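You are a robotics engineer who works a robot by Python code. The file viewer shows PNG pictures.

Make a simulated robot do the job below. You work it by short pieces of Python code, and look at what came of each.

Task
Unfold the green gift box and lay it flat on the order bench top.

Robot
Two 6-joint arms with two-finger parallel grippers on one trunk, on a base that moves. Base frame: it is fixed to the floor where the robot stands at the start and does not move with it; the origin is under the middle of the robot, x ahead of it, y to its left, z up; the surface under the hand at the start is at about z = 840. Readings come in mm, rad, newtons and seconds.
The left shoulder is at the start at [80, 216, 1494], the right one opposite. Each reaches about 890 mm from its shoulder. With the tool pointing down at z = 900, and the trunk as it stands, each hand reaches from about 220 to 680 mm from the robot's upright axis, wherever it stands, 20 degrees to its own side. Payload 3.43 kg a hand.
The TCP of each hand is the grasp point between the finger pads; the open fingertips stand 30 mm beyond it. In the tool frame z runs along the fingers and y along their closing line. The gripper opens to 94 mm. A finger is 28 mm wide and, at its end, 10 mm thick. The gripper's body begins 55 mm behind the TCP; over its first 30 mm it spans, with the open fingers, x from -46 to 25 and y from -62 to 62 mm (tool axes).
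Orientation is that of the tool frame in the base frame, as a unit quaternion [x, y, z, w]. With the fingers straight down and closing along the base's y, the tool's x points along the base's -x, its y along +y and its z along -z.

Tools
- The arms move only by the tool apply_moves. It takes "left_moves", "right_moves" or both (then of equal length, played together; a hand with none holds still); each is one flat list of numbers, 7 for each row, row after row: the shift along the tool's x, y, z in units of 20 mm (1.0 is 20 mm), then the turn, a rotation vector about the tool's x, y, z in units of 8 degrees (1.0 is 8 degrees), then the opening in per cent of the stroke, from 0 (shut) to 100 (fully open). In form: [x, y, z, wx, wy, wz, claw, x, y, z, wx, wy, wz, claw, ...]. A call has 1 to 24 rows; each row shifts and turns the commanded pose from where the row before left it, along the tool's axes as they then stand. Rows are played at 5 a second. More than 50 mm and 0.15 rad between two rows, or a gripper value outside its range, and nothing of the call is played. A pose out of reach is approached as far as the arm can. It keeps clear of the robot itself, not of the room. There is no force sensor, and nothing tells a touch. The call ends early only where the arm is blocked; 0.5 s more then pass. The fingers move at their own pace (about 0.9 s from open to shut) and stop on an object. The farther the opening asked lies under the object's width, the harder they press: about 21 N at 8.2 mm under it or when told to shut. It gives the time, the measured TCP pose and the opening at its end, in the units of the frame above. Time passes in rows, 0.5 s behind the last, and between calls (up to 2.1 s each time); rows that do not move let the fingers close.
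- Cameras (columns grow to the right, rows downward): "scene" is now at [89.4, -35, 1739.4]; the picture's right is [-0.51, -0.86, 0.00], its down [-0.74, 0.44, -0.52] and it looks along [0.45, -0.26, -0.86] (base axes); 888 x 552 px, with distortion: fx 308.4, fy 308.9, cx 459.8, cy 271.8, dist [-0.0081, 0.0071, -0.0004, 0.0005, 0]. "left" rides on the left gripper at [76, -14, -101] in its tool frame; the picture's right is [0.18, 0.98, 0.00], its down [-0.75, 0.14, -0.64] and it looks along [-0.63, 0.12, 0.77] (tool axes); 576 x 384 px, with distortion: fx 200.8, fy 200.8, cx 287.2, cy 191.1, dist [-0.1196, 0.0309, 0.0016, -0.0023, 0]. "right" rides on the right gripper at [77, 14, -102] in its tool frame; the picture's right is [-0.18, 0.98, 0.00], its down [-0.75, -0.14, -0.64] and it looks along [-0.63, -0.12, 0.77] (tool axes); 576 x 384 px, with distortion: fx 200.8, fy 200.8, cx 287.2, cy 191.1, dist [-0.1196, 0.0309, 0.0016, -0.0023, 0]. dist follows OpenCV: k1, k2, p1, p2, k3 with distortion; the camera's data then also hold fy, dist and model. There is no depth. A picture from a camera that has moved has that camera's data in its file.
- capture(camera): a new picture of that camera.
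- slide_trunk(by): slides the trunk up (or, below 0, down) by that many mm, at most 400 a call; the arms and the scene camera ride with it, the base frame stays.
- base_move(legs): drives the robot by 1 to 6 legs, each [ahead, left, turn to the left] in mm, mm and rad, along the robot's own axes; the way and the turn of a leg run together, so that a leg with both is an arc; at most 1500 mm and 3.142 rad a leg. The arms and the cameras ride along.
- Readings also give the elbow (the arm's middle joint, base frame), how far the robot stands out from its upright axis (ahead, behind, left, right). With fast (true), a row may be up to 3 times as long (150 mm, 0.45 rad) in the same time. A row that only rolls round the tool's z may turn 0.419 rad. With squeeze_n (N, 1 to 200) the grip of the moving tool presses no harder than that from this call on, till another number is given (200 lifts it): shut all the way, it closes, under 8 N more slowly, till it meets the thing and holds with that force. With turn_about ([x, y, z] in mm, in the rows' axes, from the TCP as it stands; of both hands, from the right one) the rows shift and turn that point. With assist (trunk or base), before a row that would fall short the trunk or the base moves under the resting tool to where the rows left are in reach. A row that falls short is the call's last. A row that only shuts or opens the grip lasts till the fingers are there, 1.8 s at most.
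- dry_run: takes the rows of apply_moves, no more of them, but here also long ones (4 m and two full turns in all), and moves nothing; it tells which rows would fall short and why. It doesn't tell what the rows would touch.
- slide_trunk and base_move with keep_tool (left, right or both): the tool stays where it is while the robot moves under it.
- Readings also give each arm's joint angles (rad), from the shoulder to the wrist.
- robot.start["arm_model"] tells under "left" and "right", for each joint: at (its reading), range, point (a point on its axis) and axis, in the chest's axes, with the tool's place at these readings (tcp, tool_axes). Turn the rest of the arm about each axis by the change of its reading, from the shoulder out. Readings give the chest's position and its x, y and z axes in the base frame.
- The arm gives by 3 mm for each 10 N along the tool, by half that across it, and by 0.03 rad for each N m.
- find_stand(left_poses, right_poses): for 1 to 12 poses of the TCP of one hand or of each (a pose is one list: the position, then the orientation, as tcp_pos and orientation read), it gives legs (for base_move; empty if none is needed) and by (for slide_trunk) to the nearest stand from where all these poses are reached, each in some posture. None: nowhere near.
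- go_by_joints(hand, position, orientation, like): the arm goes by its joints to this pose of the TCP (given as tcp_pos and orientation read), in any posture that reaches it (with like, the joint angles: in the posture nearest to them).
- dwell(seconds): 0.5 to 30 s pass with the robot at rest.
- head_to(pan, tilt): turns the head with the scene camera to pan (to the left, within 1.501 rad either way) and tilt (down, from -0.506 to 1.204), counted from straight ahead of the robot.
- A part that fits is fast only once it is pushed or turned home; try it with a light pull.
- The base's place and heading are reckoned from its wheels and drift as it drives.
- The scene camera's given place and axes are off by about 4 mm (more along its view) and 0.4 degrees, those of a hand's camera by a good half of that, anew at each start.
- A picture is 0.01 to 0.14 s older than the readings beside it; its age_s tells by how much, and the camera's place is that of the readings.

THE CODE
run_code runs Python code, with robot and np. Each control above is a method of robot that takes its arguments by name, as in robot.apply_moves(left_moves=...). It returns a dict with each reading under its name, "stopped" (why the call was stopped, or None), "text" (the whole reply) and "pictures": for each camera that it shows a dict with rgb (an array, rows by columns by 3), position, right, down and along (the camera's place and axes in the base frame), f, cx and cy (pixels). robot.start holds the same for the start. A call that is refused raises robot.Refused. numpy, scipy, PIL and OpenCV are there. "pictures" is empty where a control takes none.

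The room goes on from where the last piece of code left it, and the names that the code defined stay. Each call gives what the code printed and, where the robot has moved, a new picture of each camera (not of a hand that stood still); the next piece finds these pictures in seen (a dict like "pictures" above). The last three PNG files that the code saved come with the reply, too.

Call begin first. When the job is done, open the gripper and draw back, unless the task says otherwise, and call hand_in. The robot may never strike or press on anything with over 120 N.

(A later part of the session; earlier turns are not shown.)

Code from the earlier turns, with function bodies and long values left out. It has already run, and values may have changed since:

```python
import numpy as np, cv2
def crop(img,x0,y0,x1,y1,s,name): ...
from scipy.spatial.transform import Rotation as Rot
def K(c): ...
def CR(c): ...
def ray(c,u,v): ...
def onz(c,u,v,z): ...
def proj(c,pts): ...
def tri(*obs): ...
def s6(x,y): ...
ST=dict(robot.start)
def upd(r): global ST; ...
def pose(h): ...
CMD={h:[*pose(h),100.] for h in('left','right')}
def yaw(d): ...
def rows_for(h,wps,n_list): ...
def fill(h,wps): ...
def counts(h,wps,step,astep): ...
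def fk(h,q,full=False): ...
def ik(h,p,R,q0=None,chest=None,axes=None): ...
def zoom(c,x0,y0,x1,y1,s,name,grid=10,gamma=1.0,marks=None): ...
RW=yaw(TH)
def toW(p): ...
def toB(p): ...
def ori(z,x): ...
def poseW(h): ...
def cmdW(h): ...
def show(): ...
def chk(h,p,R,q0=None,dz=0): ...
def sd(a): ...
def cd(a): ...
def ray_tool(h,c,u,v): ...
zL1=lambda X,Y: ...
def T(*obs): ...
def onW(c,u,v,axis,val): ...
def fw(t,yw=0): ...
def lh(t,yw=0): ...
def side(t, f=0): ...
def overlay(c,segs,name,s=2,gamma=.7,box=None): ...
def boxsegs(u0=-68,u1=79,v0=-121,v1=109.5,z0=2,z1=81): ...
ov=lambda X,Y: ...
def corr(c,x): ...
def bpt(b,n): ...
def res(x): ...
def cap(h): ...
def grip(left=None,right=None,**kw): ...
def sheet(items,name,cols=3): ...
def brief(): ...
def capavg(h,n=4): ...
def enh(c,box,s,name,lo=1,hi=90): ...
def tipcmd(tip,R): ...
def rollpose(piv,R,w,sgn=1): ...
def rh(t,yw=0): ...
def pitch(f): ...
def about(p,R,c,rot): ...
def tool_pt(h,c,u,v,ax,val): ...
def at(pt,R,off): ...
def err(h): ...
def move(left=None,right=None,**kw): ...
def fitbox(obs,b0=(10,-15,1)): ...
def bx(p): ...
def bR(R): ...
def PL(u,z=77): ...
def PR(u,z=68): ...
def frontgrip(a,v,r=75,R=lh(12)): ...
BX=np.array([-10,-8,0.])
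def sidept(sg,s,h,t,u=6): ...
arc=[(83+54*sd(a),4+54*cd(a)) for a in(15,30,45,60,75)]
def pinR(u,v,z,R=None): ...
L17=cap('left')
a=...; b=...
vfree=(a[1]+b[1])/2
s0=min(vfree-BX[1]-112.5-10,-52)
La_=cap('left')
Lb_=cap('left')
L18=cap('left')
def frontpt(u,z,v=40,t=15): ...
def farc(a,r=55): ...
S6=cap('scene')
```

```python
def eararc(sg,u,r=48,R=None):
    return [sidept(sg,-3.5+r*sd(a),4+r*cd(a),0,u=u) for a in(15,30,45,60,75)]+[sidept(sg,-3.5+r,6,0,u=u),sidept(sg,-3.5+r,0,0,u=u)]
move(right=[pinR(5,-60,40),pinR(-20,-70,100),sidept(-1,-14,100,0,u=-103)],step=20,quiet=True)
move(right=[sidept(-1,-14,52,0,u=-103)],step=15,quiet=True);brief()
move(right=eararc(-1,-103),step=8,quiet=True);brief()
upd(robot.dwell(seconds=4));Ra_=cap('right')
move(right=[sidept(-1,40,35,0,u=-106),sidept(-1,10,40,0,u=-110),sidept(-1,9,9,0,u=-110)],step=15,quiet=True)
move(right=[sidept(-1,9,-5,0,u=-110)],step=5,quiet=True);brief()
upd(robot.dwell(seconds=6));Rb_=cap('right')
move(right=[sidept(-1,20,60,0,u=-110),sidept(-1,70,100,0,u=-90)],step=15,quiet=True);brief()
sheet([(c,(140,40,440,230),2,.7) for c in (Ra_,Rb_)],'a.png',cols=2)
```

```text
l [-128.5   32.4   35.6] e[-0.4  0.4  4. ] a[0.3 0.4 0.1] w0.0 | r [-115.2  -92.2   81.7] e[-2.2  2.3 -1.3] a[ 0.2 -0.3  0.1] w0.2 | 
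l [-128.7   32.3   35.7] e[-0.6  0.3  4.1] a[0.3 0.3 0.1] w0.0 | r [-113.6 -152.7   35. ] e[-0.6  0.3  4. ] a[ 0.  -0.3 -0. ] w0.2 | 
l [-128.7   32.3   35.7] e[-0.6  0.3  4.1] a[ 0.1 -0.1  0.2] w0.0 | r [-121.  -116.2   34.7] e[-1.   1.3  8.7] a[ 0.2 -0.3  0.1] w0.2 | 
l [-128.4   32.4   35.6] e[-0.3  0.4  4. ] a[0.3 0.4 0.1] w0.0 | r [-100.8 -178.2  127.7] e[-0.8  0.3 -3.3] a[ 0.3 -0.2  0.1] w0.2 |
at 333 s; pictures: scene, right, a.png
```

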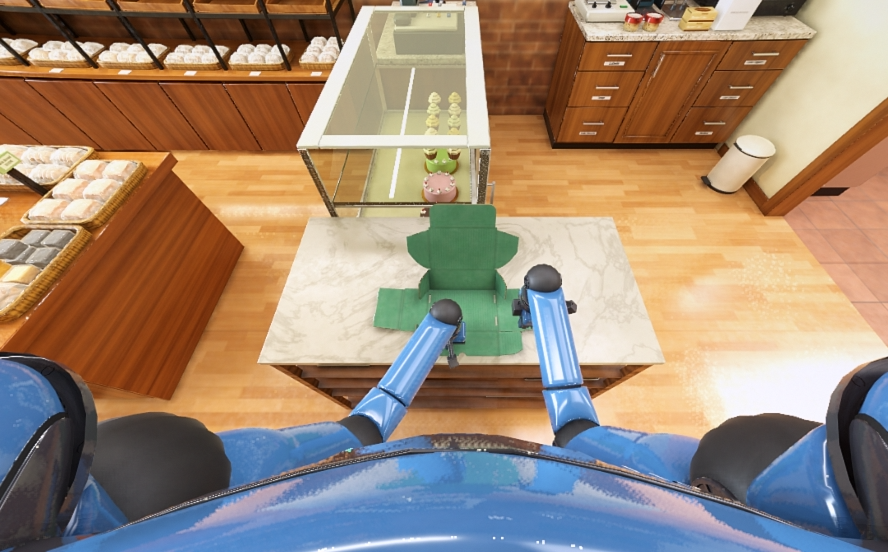

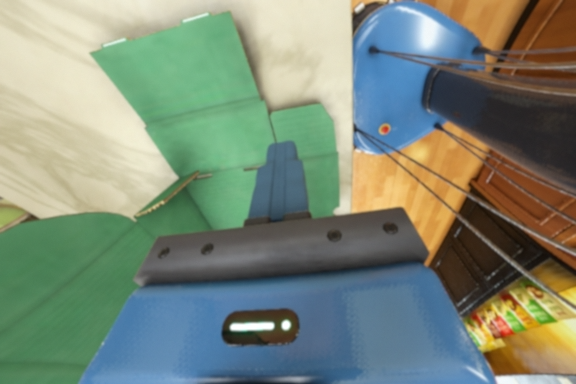

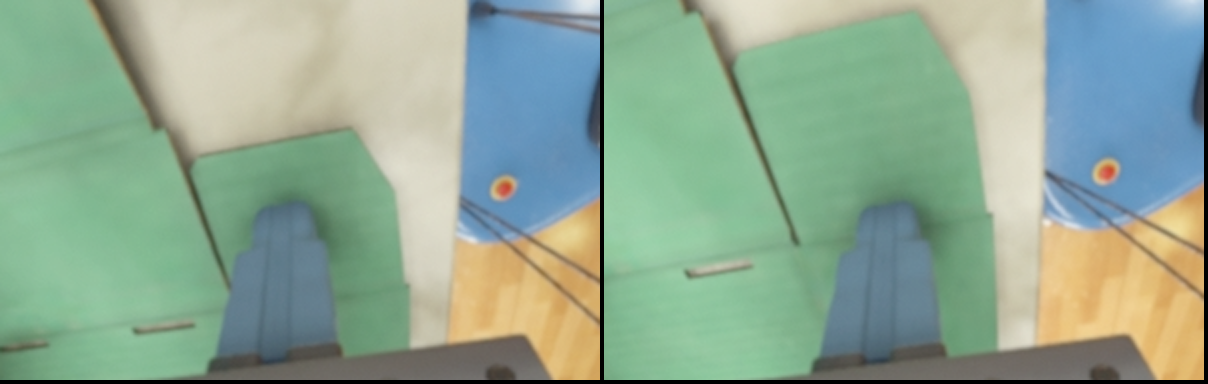

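```python
move(left=[frontpt(-120,40,t=3),frontpt(-95,90,t=3)],step=15,quiet=True)
r=upd(robot.slide_trunk(by=-70,keep_tool='both'));print(r['stopped'],ST['chest position']);brief()
for h in('left','right'): CMD[h]=[*pose(h),CMD[h][2]]
move(left=[frontpt(-85,45,v=35,t=0),frontpt(-85.5,9,v=35,t=0)],step=15,quiet=True)
move(left=[frontpt(-85.5,-4,v=35,t=0)],step=5,quiet=True);brief()
def backpt(u,z,v=-50,t=20):
    R=bR(fw(t));return (at(bx([u,v,z]),R,[-12,0,31]),R,0)
def barc(a,r=58): return (73.5+r*sd(a),4+r*cd(a))
q=None
for p_ in[(70,130),(75,62)]+[barc(a) for a in(45,90)]:
    p,R,_=backpt(*p_);q=chk('right',p,R,q)
move(right=[([-50,-170,160],rh(0)),backpt(50,135,-120,15),backpt(70,125,-55,15)],quiet=True);brief()
R19=cap('right');S7=cap('scene');zs=zoom(S7,350,180,580,390,4.5,'a.png',gamma=.8)
```

```text
None [153.1, 122.5, 1426.1]
l [-94.7  32.6 120.1] e[-0.1  0.6 -1.5] a[ 0.1 -0.2  0.1] w0.0 | r [ -98.3 -177.5  126.3] e[ 1.7  1.  -4.7] a[ 0.3 -0.1  0.1] w0.2 | 
l [-84.5  27.9  35.1] e[-1.   0.9  8.1] a[ 0.3 -0.4  0. ] w0.0 | r [-100.3 -177.1  126.1] e[-2.   0.4 -0.2] a[-0.2 -0.  -0. ] w0.2 | 
right [ 38.1 -58.  155. ] q [-0.34, 0.35, 0.0, 1.61, -0.12, -1.63, 0.32] e 0.0
right [ 43.1 -58.   87. ] q [-0.34, 0.33, 0.0, 1.43, -0.12, -1.42, 0.34] e 0.0
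right [ 82.6 -58.   70. ] q [-0.31, 0.44, 0.0, 1.2, -0.11, -1.31, 0.33] e 0.0
right [ 99.6 -58.   29. ] q [-0.3, 0.52, 0.0, 0.94, -0.11, -1.13, 0.34] e 0.0
clock: 340.1
left_tcp_pos: [616.1, 77.1, 873.1]
left_orientation: [0.081, 0.997, 0.003, 0.003]
left_width: 0.0
left_joint angles: [-0.457, 0.204, 0.0, 1.478, -0.005, -1.682, 0.454]
left_elbow: [355.3, 259.6, 1081.6]
right_tcp_pos: [576.4, -121.3, 968.0]
right_orientation: [-0.648, 0.762, -0.004, 0.005]
right_width: 0.2
right_joint angles: [-0.105, 0.105, 0.0, 1.909, 0.003, -2.002, -1.463]
right_elbow: [273.0, -106.8, 1071.1]
right hand out of reach, approached as far as the arm can: row 1 (row 1: joint 5 at its end (1 is at the shoulder); short by 21.0 mm and 0.0 rad)
right joints allow a turn about the tool's z of: [4.363, -1.396]
trunk travel left (down, up): [-756.0, 84.0]
robot x, y, heading: [153.4, 119.8, -0.16]
stands out: [515.0, 360.0, 359.0, 365.0]
chest position: [151.9, 123.7, 1426.2]
chest axes: [[0.9875, -0.1576, 0.0016], [0.1576, 0.9875, -0.0003], [-0.0015, 0.0006, 1.0]]
head pan, tilt: [0.0, 1.0]
Traceback (most recent call last):
  File "code70", line 13, in <module>
    move(right=[([-50,-170,160],rh(0)),backpt(50,135,-120,15),backpt(70,125,-55,15)],quiet=True);brief()
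    ~~~~^^^^^^^^^^^^^^^^^^^^^^^^^^^^^^^^^^^^^^^^^^^^^^^^^^^^^^^^^^^^^^^^^^^^^^^^^^^^^^^^^^^^^^^^
  File "code48", line 6, in move
    return _move(left=left,right=right,**kw)
  File "code8", line 32, in move
    raise RuntimeError('move cut short')
RuntimeError: move cut short
at 340 s; pictures: scene, right, left
```

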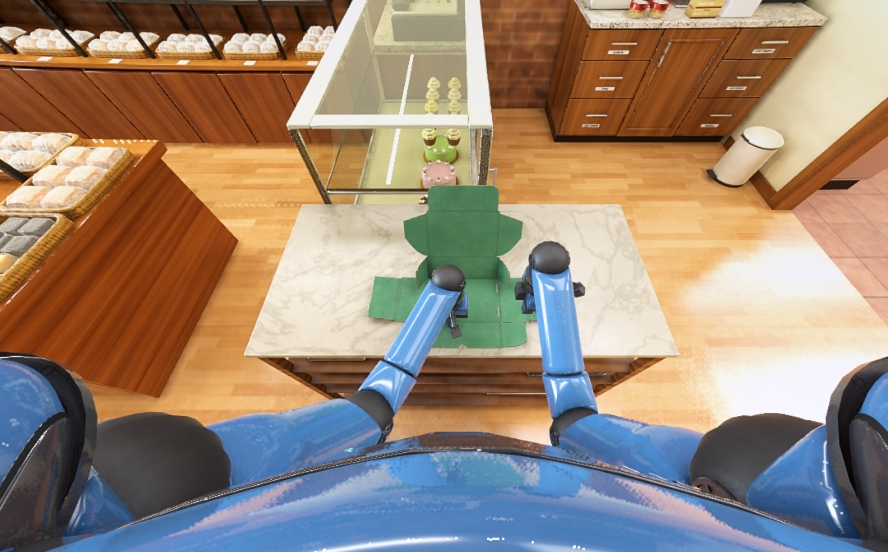

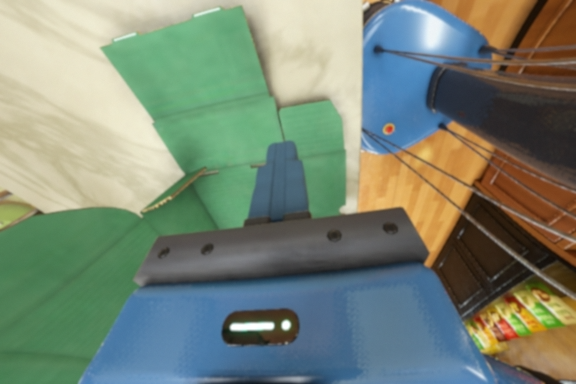

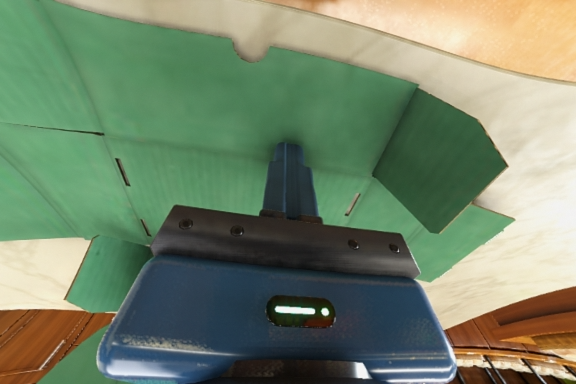

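```python
def backpt(u,z,v=-65,t=20,yw=20):
    R=bR(fw(t,yw));return (at(bx([u,v,z]),R,[-12,0,31]),R,0)
def precheck(h,wps):
    q=None;bad=[]
    p0,R0_=cmdW(h)
    for w in wps:
        p1=p0 if w[0] is None else np.array(w[0],float);R1_=R0_ if len(w)<2 or w[1] is None else w[1]
        for f in(.33,.66,1):
            q,e=ik(h,toB(p0+(p1-p0)*f),RW*R0_*Rot.from_rotvec((R0_.inv()*R1_).as_rotvec()*f),q)
            if e>.5 or abs(q[5])>1.97 or q[3]<.35: bad.append((np.round(p0+(p1-p0)*f).tolist(),np.round(q,2).tolist(),round(e,1)))
        p0,R0_=p1,R1_
    if bad: print('tight',h,bad)
    return not bad
w1=[([-70,-175,126],pitch(15)*rh(0,-10)),([-20,-170,150],fw(20,40)),backpt(55,125,-110),backpt(65,115)]
print(precheck('right',w1+[backpt(75,62)]+[backpt(*barc(a)) for a in(30,60,90)]))
move(right=w1,quiet=True);brief()
R19=cap('right');zr=zoom(R19,100,0,500,230,3,'a.png',gamma=.7)
```

```text
True
l [-84.4  27.7  35.1] e[-0.9  0.7  8.1] a[ 0.4 -0.3  0. ] w0.0 | r [ 34.1 -82.  141.3] e[-0.3 -1.5  1.3] a[0.  0.1 0.1] w0.2 |
at 344 s; pictures: scene, right, a.png
```

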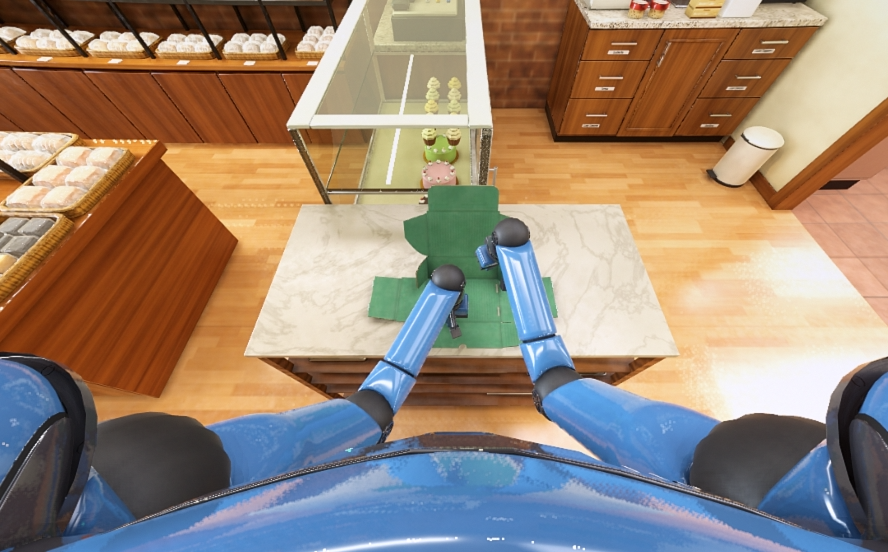

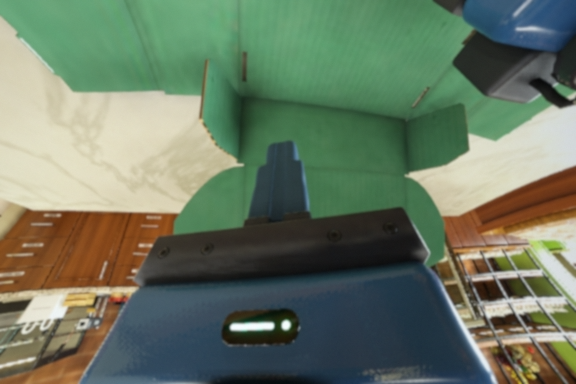

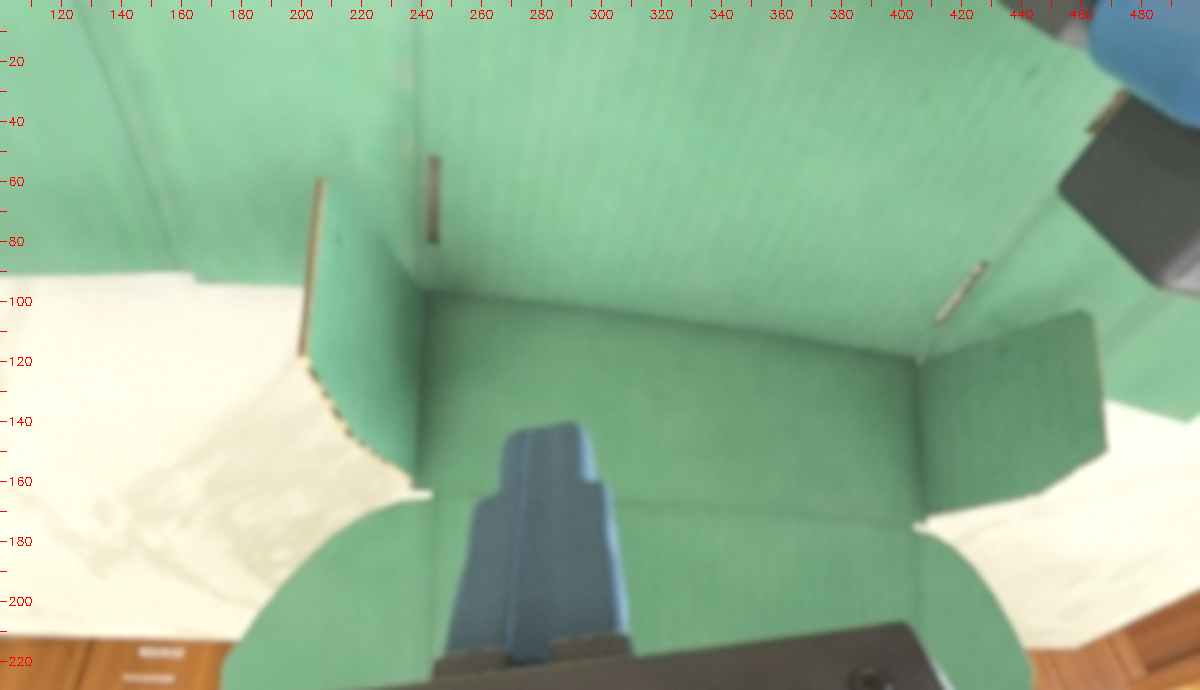

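```python
print(onW(R19,*zr(427,291),2,4),onW(R19,*zr(918,358),2,4))
move(right=[backpt(78,62)],step=15,quiet=True)
move(right=[backpt(*barc(a)) for a in(20,35,50,65)],step=6,quiet=True);brief()
Sa=cap('scene')
move(right=[backpt(*barc(78)),backpt(131.5,10,t=15),backpt(131.5,2,t=15)],step=5,quiet=True);brief()
upd(robot.dwell(seconds=4))
sheet([(Sa,(350,170,580,370),2.5,.8),(cap('scene'),(350,170,580,370),2.5,.8)],'a.png',cols=2)
```

```text
[  69.8 -115.9    4. ] [ 68.6 101.6   4. ]
l [-84.4  27.7  35.1] e[-0.9  0.7  8.1] a[ 0.4 -0.3  0. ] w0.0 | r [ 94.  -80.1  54. ] e[-1.5  0.4  0.5] a[0.  0.1 0.1] w0.2 | 
l [-84.5  27.7  35.1] e[-1.   0.7  8.1] a[ 0.2 -0.6  0. ] w0.0 | r [102.1 -79.4  37. ] e[-1.   0.3  8.2] a[-0.1  0.2  0.1] w0.2 |
at 354 s; pictures: scene, right, a.png
```

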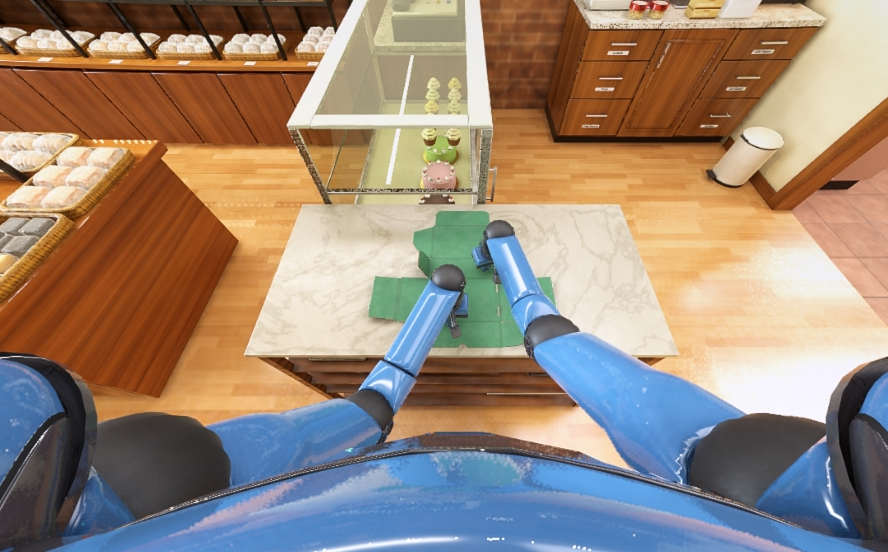

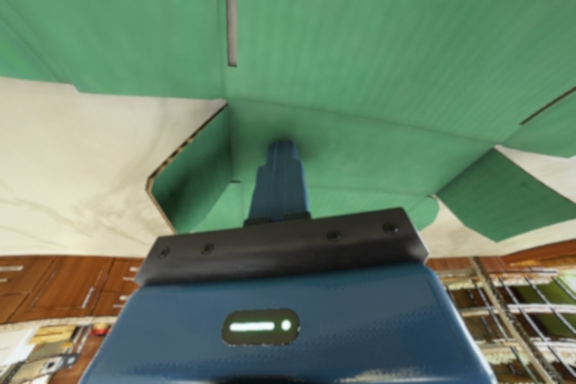

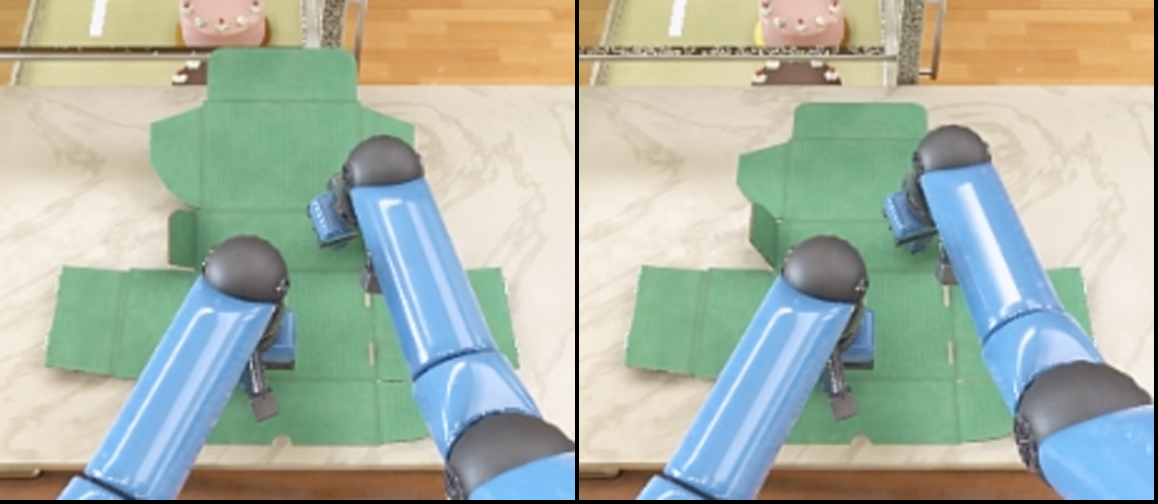

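```python
def sidept(sg,s,h,t,u=6,f=0):
    R=bR(pitch(f)*(rh(t) if sg<0 else lh(t)))
    return (at(bx([u,sg*(112.5+s),h+8*sd(f)]),R,[12,0,31]),R,0)
def eararc(sg,u,r=48,f=0):
    return [sidept(sg,-3.5+r*sd(a),4+r*cd(a),0,u=u,f=f) for a in(15,30,45,60,75)]+[sidept(sg,-3.5+r,6,0,u=u,f=f),sidept(sg,-3.5+r,0,0,u=u,f=f)]
w1=[backpt(125,60,-60,t=15),backpt(115,90,-60,t=15),sidept(-1,-20,90,0,u=107,f=10),sidept(-1,-16,52,0,u=107,f=10)]
w2=eararc(-1,107,f=10)
w3=[sidept(-1,40,35,0,u=108,f=5),sidept(-1,10,40,0,u=112,f=3),sidept(-1,9,9,0,u=112,f=3)]
assert precheck('right',w1+w2+w3)
move(right=w1,step=20,quiet=True);brief()
move(right=w2,step=8,quiet=True);brief()
upd(robot.dwell(seconds=4));Ra_=cap('right')
move(right=w3,step=15,quiet=True)
move(right=[sidept(-1,9,-6,0,u=112,f=3)],step=5,quiet=True);brief()
upd(robot.dwell(seconds=6));Rb_=cap('right')
move(right=[sidept(-1,15,50,0,u=100,f=5),sidept(-1,40,90,0,u=40,f=5)],step=15,quiet=True);brief()
sheet([(c,(140,40,440,230),2,.7) for c in (Ra_,Rb_)],'a.png',cols=2)
```

```text
l [-84.3  27.6  35.1] e[-0.8  0.6  8.1] a[ 0.2 -0.2  0.1] w0.0 | r [ 91.4 -93.6  84.8] e[-0.2 -1.1  0.9] a[-0.1 -0.   0. ] w0.2 | 
l [-84.3  27.6  35.1] e[-0.8  0.6  8.1] a[ 0.3 -0.3  0.1] w0.0 | r [  91.6 -152.2   35.3] e[-0.   0.8  3.4] a[ 0.  -0.3  0. ] w0.2 | 
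l [-84.4  27.5  35.1] e[-0.9  0.5  8.1] a[ 0.4 -0.8  0. ] w0.0 | r [  99.  -115.8   34.2] e[-1.4  1.7  8.8] a[-0.1 -0.1  0.4] w0.2 | 
l [-84.1  27.5  35.1] e[-0.6  0.5  8.1] a[ 0.4 -0.1  0.1] w0.0 | r [  26.8 -148.3  123. ] e[-0.5  0.2  1.4] a[0.3 0.4 0.5] w0.2 |
at 376 s; pictures: scene, right, a.png
```

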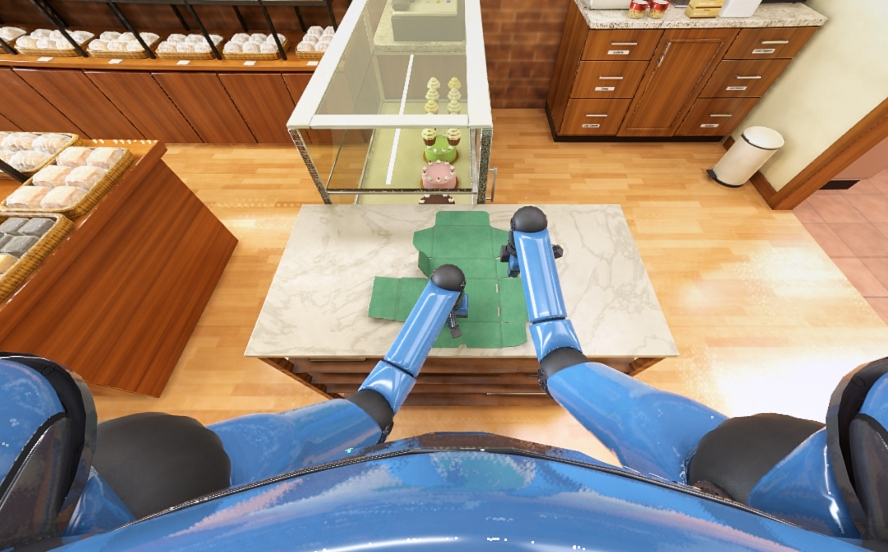

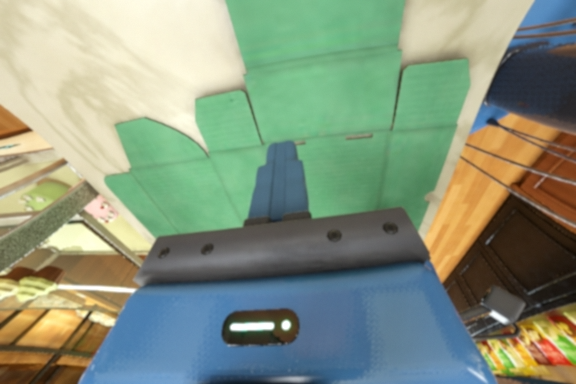

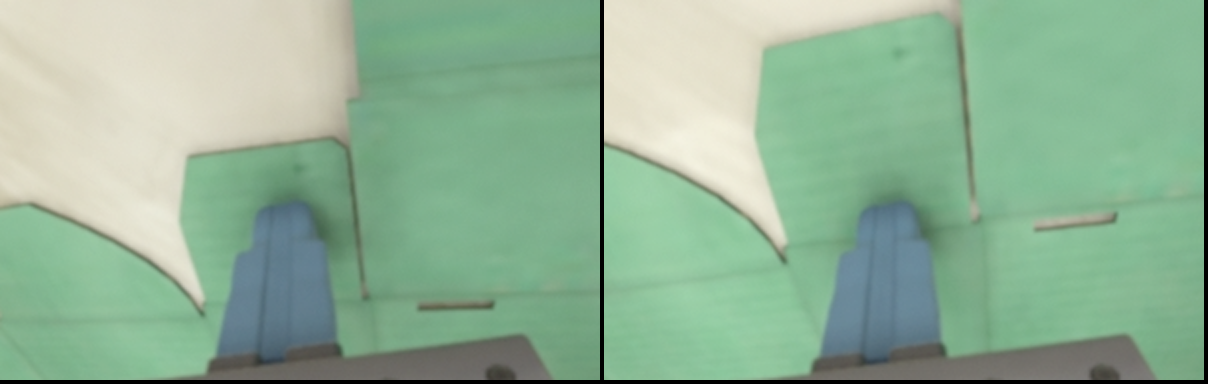

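```python
move(right=[sidept(-1,12,40,0,u=0),sidept(-1,12,9,0,u=0)],step=20,quiet=True)
move(right=[sidept(-1,12,-5,0,u=0)],step=5,quiet=True);brief()
w1=[frontpt(-85,30,v=35,t=0),frontpt(-90,75,v=40,t=5),sidept(1,-40,75,0,u=-103,f=3),sidept(1,-15,52,0,u=-103)]
w2=eararc(1,-103)
w3=[sidept(1,40,35,0,u=-106),sidept(1,10,40,0,u=-110),sidept(1,9,9,0,u=-110)]
assert precheck('left',w1+w2+w3)
move(left=w1,step=20,quiet=True);brief()
move(left=w2,step=8,quiet=True);brief()
upd(robot.dwell(seconds=4));La_=cap('left')
move(left=w3,step=15,quiet=True)
move(left=[sidept(1,9,-5,0,u=-110)],step=5,quiet=True);brief()
upd(robot.dwell(seconds=6));Lb_=cap('left')
move(left=[sidept(1,5,50,0,u=-100),sidept(1,-20,85,0,u=20,f=8)],step=20,quiet=True);brief()
sheet([(c,(140,40,440,230),2,.7) for c in (La_,Lb_)],'a.png',cols=2)
```

```text
l [-84.2  27.4  35.1] e[-0.7  0.4  8.1] a[ 0.2 -0.6  0.1] w0.0 | r [ -10.4 -122.2   34.2] e[-0.4 -1.7  8.2] a[ 0.1 -0.1  0.4] w0.2 | 
l [-113.8   79.2   83.4] e[-0.8  1.7  0.4] a[ 0.2  0.1 -0.1] w0.0 | r [ -10.2 -122.2   34.2] e[-0.2 -1.7  8.2] a[0.1 0.2 0.4] w0.2 | 
l [-112.8  136.9   34.4] e[ 0.2 -0.1  3.4] a[ 0.2  0.  -0.1] w0.0 | r [ -10.2 -122.2   34.2] e[-0.2 -1.7  8.2] a[ 0.1 -0.1  0.4] w0.2 | 
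l [-120.   102.    34.6] e[0.  0.5 8.6] a[ 0.2  0.  -0.1] w0.0 | r [ -10.2 -122.1   34.3] e[-0.2 -1.6  8.3] a[ 0.2 -0.3  0.5] w0.2 | 
l [  7.8  74.2 118.4] e[2.1 1.7 1.6] a[0.3 0.2 0.1] w0.0 | r [  -9.9 -122.1   34.2] e[ 0.1 -1.6  8.2] a[0.  0.  0.4] w0.2 |
at 403 s; pictures: scene, right, left, a.png
```

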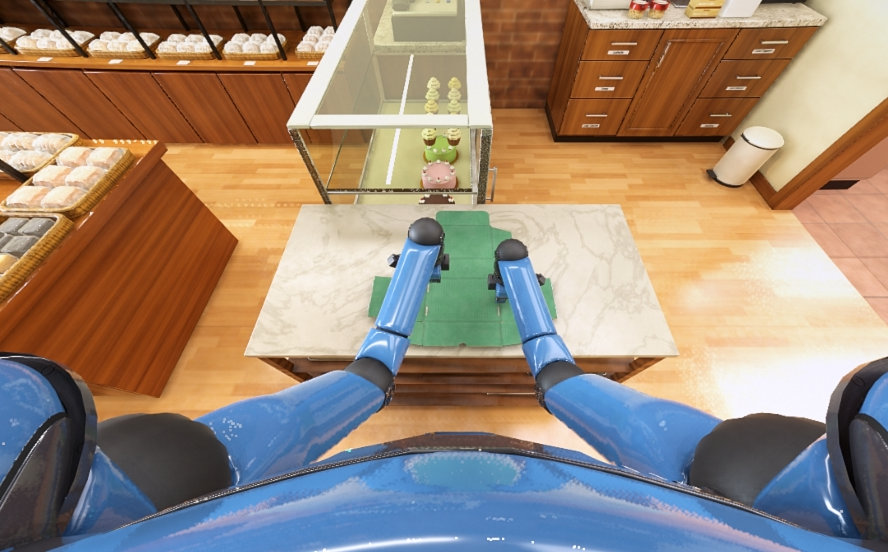

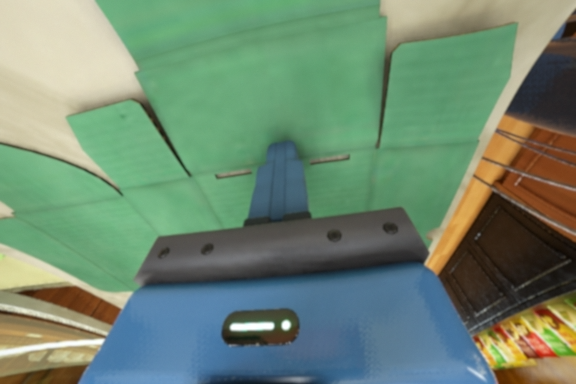

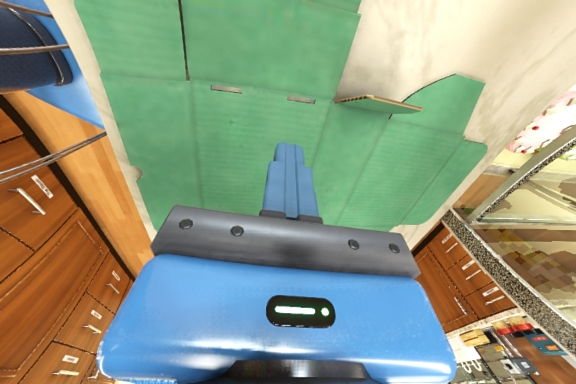

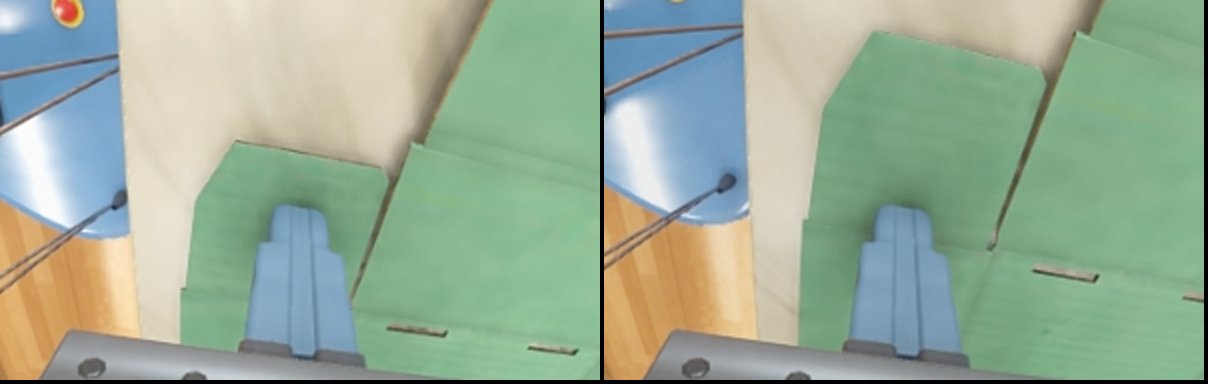

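```python
w1=[sidept(1,-20,88,0,u=107,f=10),sidept(1,-16,52,0,u=107,f=10)]
w2=eararc(1,107,f=10)
w3=[sidept(1,40,35,0,u=108,f=5),sidept(1,10,40,0,u=112,f=3),sidept(1,9,9,0,u=112,f=3)]
assert precheck('left',w1+w2+w3)
move(left=w1,step=20,quiet=True);brief()
move(left=w2,step=8,quiet=True);brief()
upd(robot.dwell(seconds=4))
move(left=w3,step=15,quiet=True)
move(left=[sidept(1,9,-6,0,u=112,f=3)],step=5,quiet=True);brief()
upd(robot.dwell(seconds=6))
move(left=[sidept(1,9,35,0,u=105,f=3),sidept(1,12,35,0,u=0),sidept(1,12,9,0,u=0)],step=20,quiet=True)
move(left=[sidept(1,12,-5,0,u=0)],step=5,quiet=True);brief()
upd(robot.dwell(seconds=6))
wl=[sidept(1,12,50,0,u=0),([-40,260,125],pitch(15)*lh(0,30)),([-70,370,130],fw(25))]
wr=[sidept(-1,12,50,0,u=0),([-40,-270,125],pitch(15)*rh(0,-30)),([-70,-380,130],fw(25))]
assert precheck('left',wl) and precheck('right',wr)
move(left=wl,right=wr,quiet=True);brief()
S8=capavg('scene',2);zs=zoom(S8,350,195,580,365,5,'a.png',gamma=.8)
```

```text
l [91.3 78.1 84.7] e[-0.3  1.6  0.8] a[ 0.2  0.1 -0.1] w0.0 | r [  -9.9 -122.    34.2] e[ 0.1 -1.5  8.2] a[0.  0.  0.4] w0.2 | 
l [ 90.6 138.1  36.2] e[-1.   1.1  4.3] a[ 0.2  0.2 -0.1] w0.0 | r [  -9.9 -122.    34.2] e[ 0.1 -1.5  8.2] a[ 0.1 -0.1  0.4] w0.2 | 
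l [ 99.8 103.3  34.7] e[-0.6  1.8  9.3] a[ 0.1 -0.4 -0. ] w0.0 | r [ -11.4 -121.7   34.4] e[-1.4 -1.2  8.4] a[ 0.1 -0.6  0.4] w0.2 | 
l [-11.5 106.3  35.2] e[-1.5  1.8  9.2] a[ 0.  0. -0.] w0.0 | r [ -11.3 -121.6   34.4] e[-1.3 -1.1  8.4] a[ 0.2 -0.3  0.4] w0.2 | 
l [-71.5 371.4 132.4] e[-1.5  1.4  2.4] a[ 0.2 -0.1 -0.1] w0.0 | r [ -69.4 -381.7  131. ] e[ 0.6 -1.7  1. ] a[-0.   0.3  0.3] w0.2 |
at 435 s; pictures: scene, right, left, a.png
```

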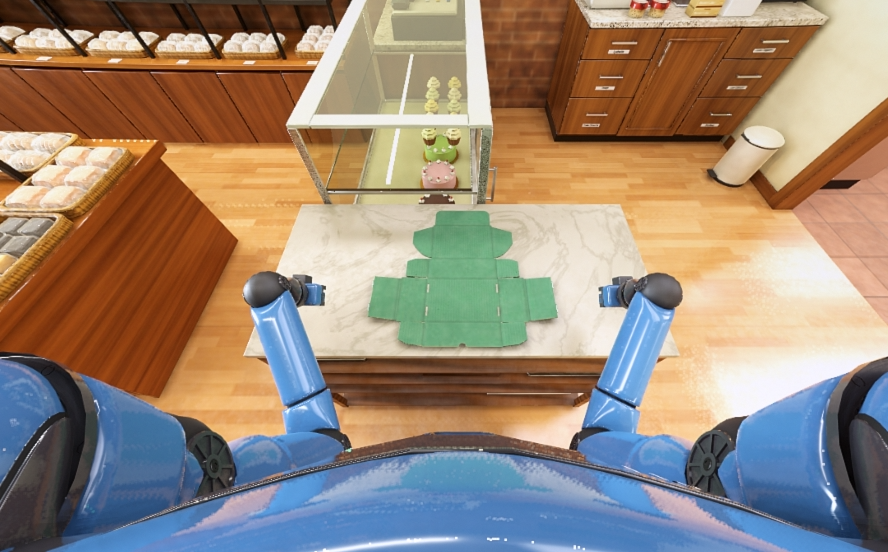

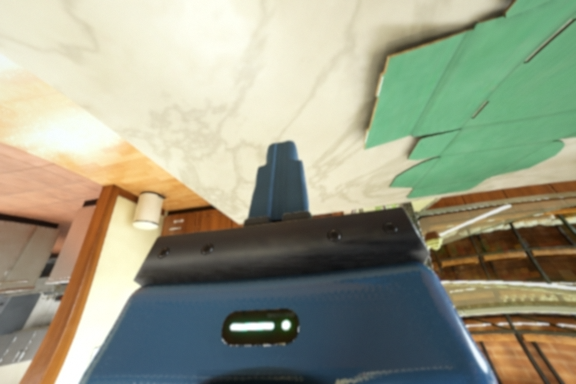

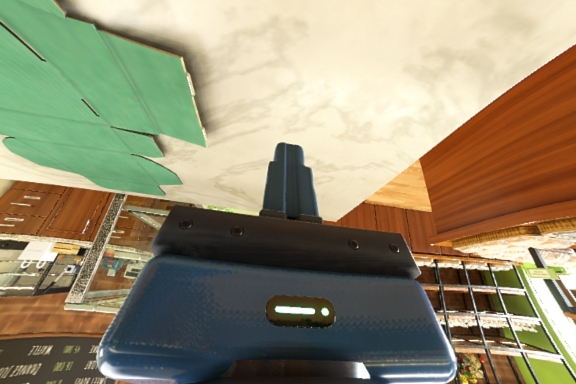

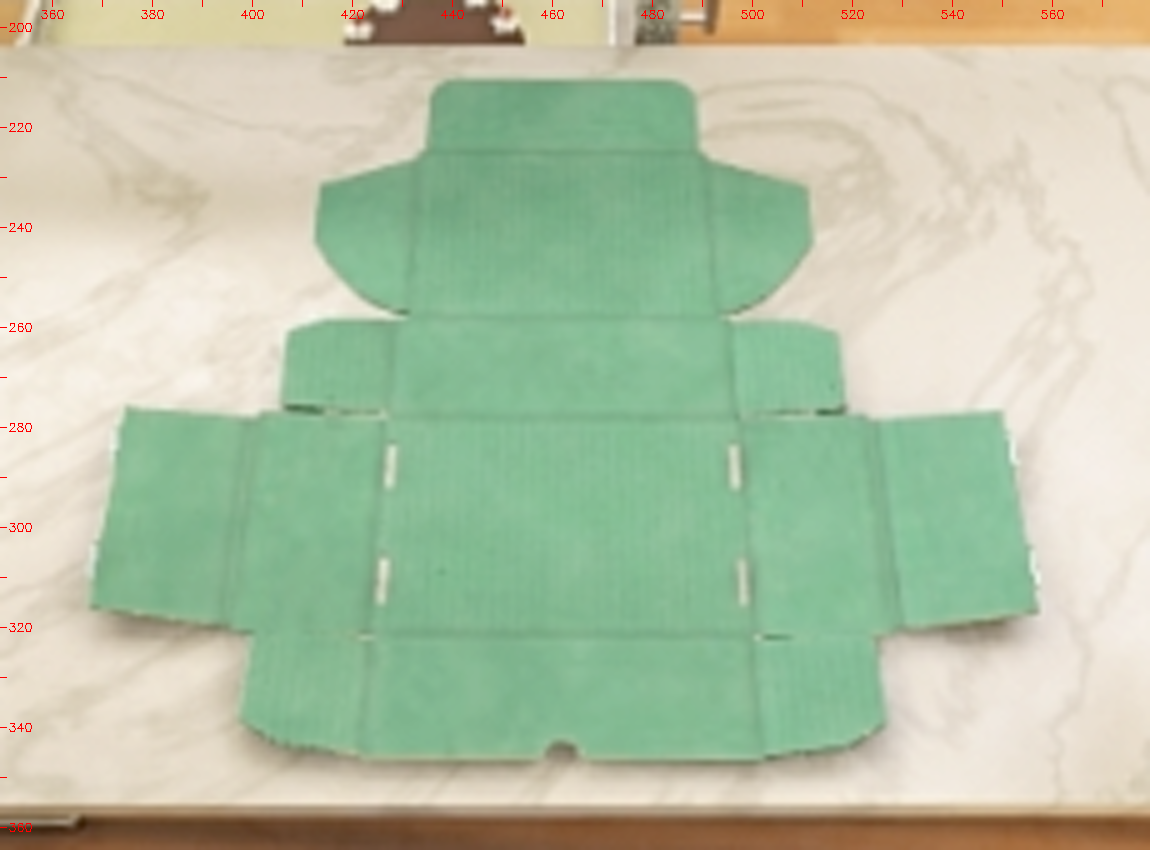

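```python
L20=cap('left');R20=cap('right')
zl=zoom(L20,0,0,240,210,4.5,'a.png',gamma=.7);zr=zoom(R20,340,0,576,210,4.5,'b.png',gamma=.7)
print('L free front',T((L20,182,57),(S8,*zs(90,607))),'back',T((L20,205,147),(S8,*zs(125,406))))
print('R free front',T((R20,387,56),(S8,*zs(1040,612))),'back',T((R20,366,148),(S8,*zs(1003,410))))
print('L B front',T((L20,96,26),(S8,*zs(236,633))),'R B front',T((R20,473,26),(S8,*zs(893,635))))
print('L back ear',T((L20,164,155),(S8,*zs(286,333))),'R back ear',T((R20,408,157),(S8,*zs(838,335))))
print('L dust',T((L20,183,183),(S8,*zs(320,185))),'R dust',T((R20,390,185),(S8,*zs(808,186))))
for n,p in dict(FL=(362,757),FR=(764,760),earL=(240,720),earR=(887,724),tuck=(560,80),tbl_front=(560,806),tbl_back=(560,45),baseFL=(372,636),baseBL=(388,413),baseFR=(756,637),baseBR=(740,414)).items(): print(n,onW(S8,*zs(*p),2,4))
```

```text
L free front (array([-73.7, 265.1,  19.3]), [0.3, 0.3]) back (array([ 58.2, 263.8,  24.8]), [0.8, 0.8])
R free front (array([ -73.4, -280.6,   22.3]), [0.8, 0.8]) back (array([  59.1, -278. ,   25.6]), [0.8, 0.8])
L B front (array([-79.3, 183.6,   0.5]), [1.7, 1.7]) R B front (array([ -78.2, -199.4,    3.5]), [2.3, 2.3])
L back ear (array([125.3, 173. ,   7.6]), [1.2, 1.2]) R back ear (array([ 127. , -185.6,    8.6]), [0.2, 0.2])
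L dust (array([259.9, 164.1,  -3. ]), [0.9, 0.9]) R dust (array([ 258.5, -177.4,    0.4]), [1.4, 1.4])
FL [-156.2  103.9    4. ]
FR [-156.1 -118.9    4. ]
earL [-135.3  174.     4. ]
earR [-134.8 -189.4    4. ]
tuck [356.4  -4.    4. ]
tbl_front [-182.8   -6.     4. ]
tbl_back [392.   -3.8   4. ]
baseFL [-83.9 103.3   4. ]
baseBL [ 68.1 103.8   4. ]
baseFR [ -82.8 -119.2    4. ]
baseBR [  69.1 -119.     4. ]
at 435 s; pictures: a.png, b.png
```

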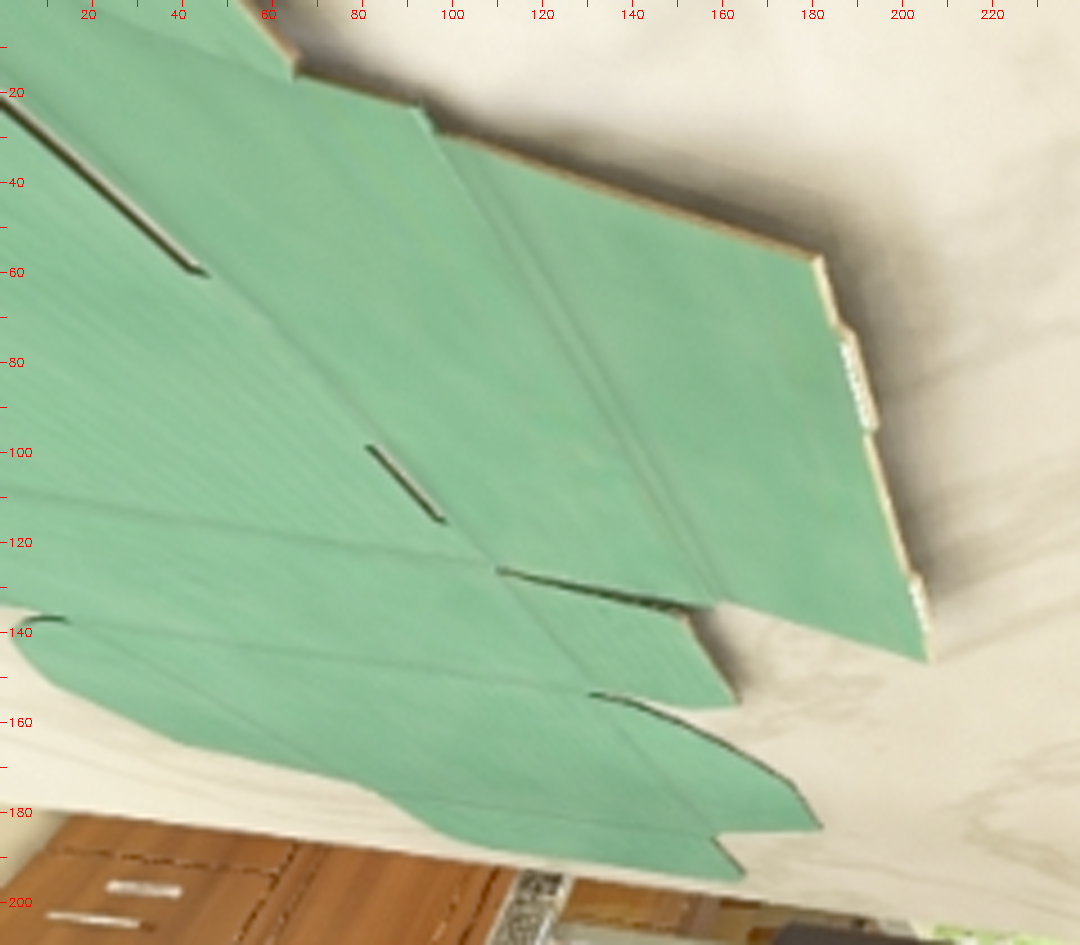

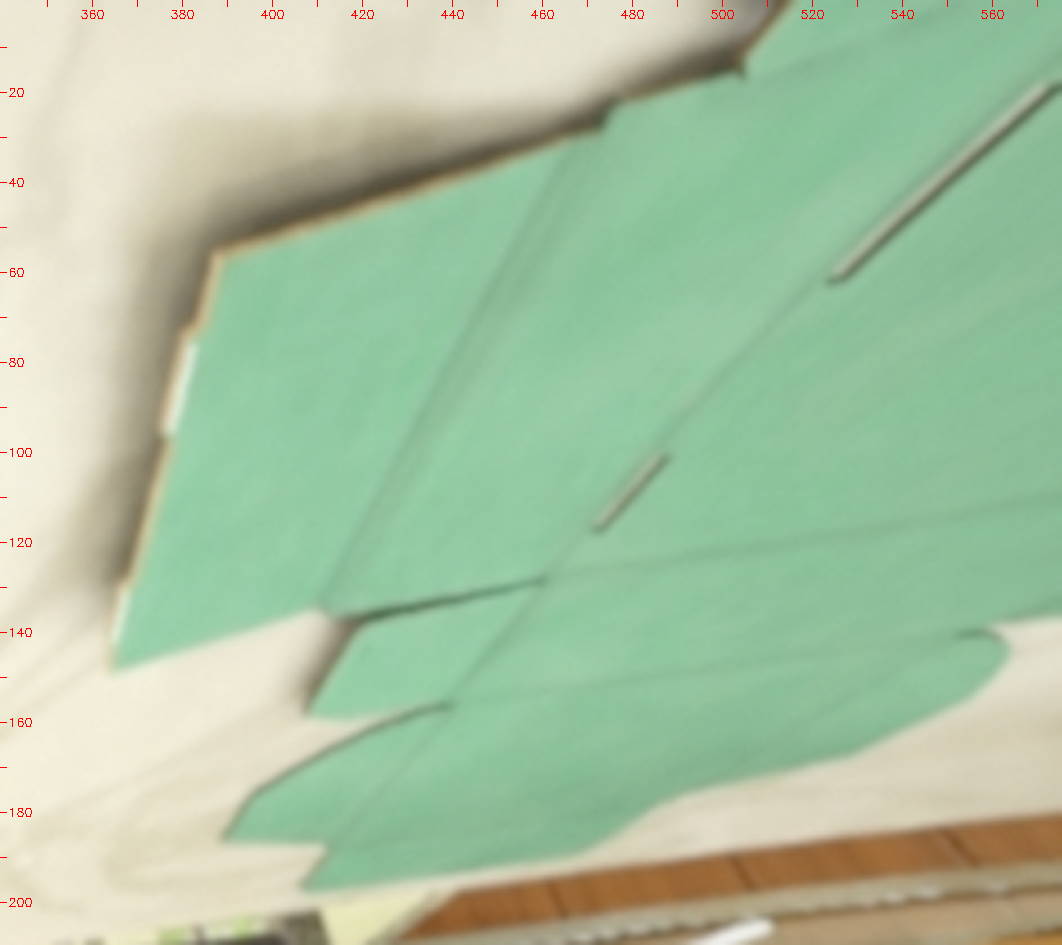

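```python
BX=np.array([-7.5,-7.8,0.])
def both(fl,**kw):
    wl=fl(1);wr=fl(-1)
    return move(left=wl,right=wr,quiet=True,**kw)
def home():
    move(left=[([-40,260,120],pitch(15)*lh(0,30)),([-70,370,130],fw(25))],right=[([-40,-270,120],pitch(15)*rh(0,-30)),([-70,-380,130],fw(25))],quiet=True)
move(left=[([-40,260,120],pitch(15)*lh(0,30))],right=[([-40,-270,120],pitch(15)*rh(0,-30))],quiet=True)
for u in(0,-45,45):
    both(lambda g:[sidept(g,95,40,0,u=u),sidept(g,95,10,0,u=u)],step=20)
    both(lambda g:[sidept(g,95,-6,0,u=u)],step=5);brief()
    upd(robot.dwell(seconds=15))
    if u==0: La_=cap('left');Ra_=cap('right')
    both(lambda g:[sidept(g,95,35,0,u=u)],step=15)
home()
def survey():
    global Sv,Lv,Rv
    Sv=capavg('scene',2);Lv=cap('left');Rv=cap('right')
survey()
sheet([(L20,(0,0,240,210),2.4,.7),(Lv,(0,0,240,210),2.4,.7),(R20,(340,0,576,210),2.4,.7),(Rv,(340,0,576,210),2.4,.7)],'a.png',cols=2)
sheet([(c,(140,40,440,230),2,.7) for c in (La_,Ra_)],'b.png',cols=2)
```

```text
l [ -8.6 189.3  35. ] e[-1.1  1.6 10. ] a[ 0.3 -0.4 -0. ] w0.0 | r [  -8.1 -203.2   35.2] e[-0.6  0.1 10.2] a[-0.1 -0.2  0.3] w0.2 | 
l [-52.5 189.9  35.3] e[ 0.   2.2 10.3] a[ 0.2 -0.5 -0. ] w0.0 | r [ -54.  -204.8   33.9] e[-1.5 -1.5  8.9] a[-0.1 -0.3  0.2] w0.2 | 
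l [ 37.8 189.8  34.1] e[0.3 2.1 9.1] a[ 0.2 -0.5  0.2] w0.0 | r [  37.  -203.    34.1] e[-0.5  0.3  9.1] a[-0.1 -0.2  0.2] w0.2 |
at 497 s; pictures: scene, a.png, b.png
```

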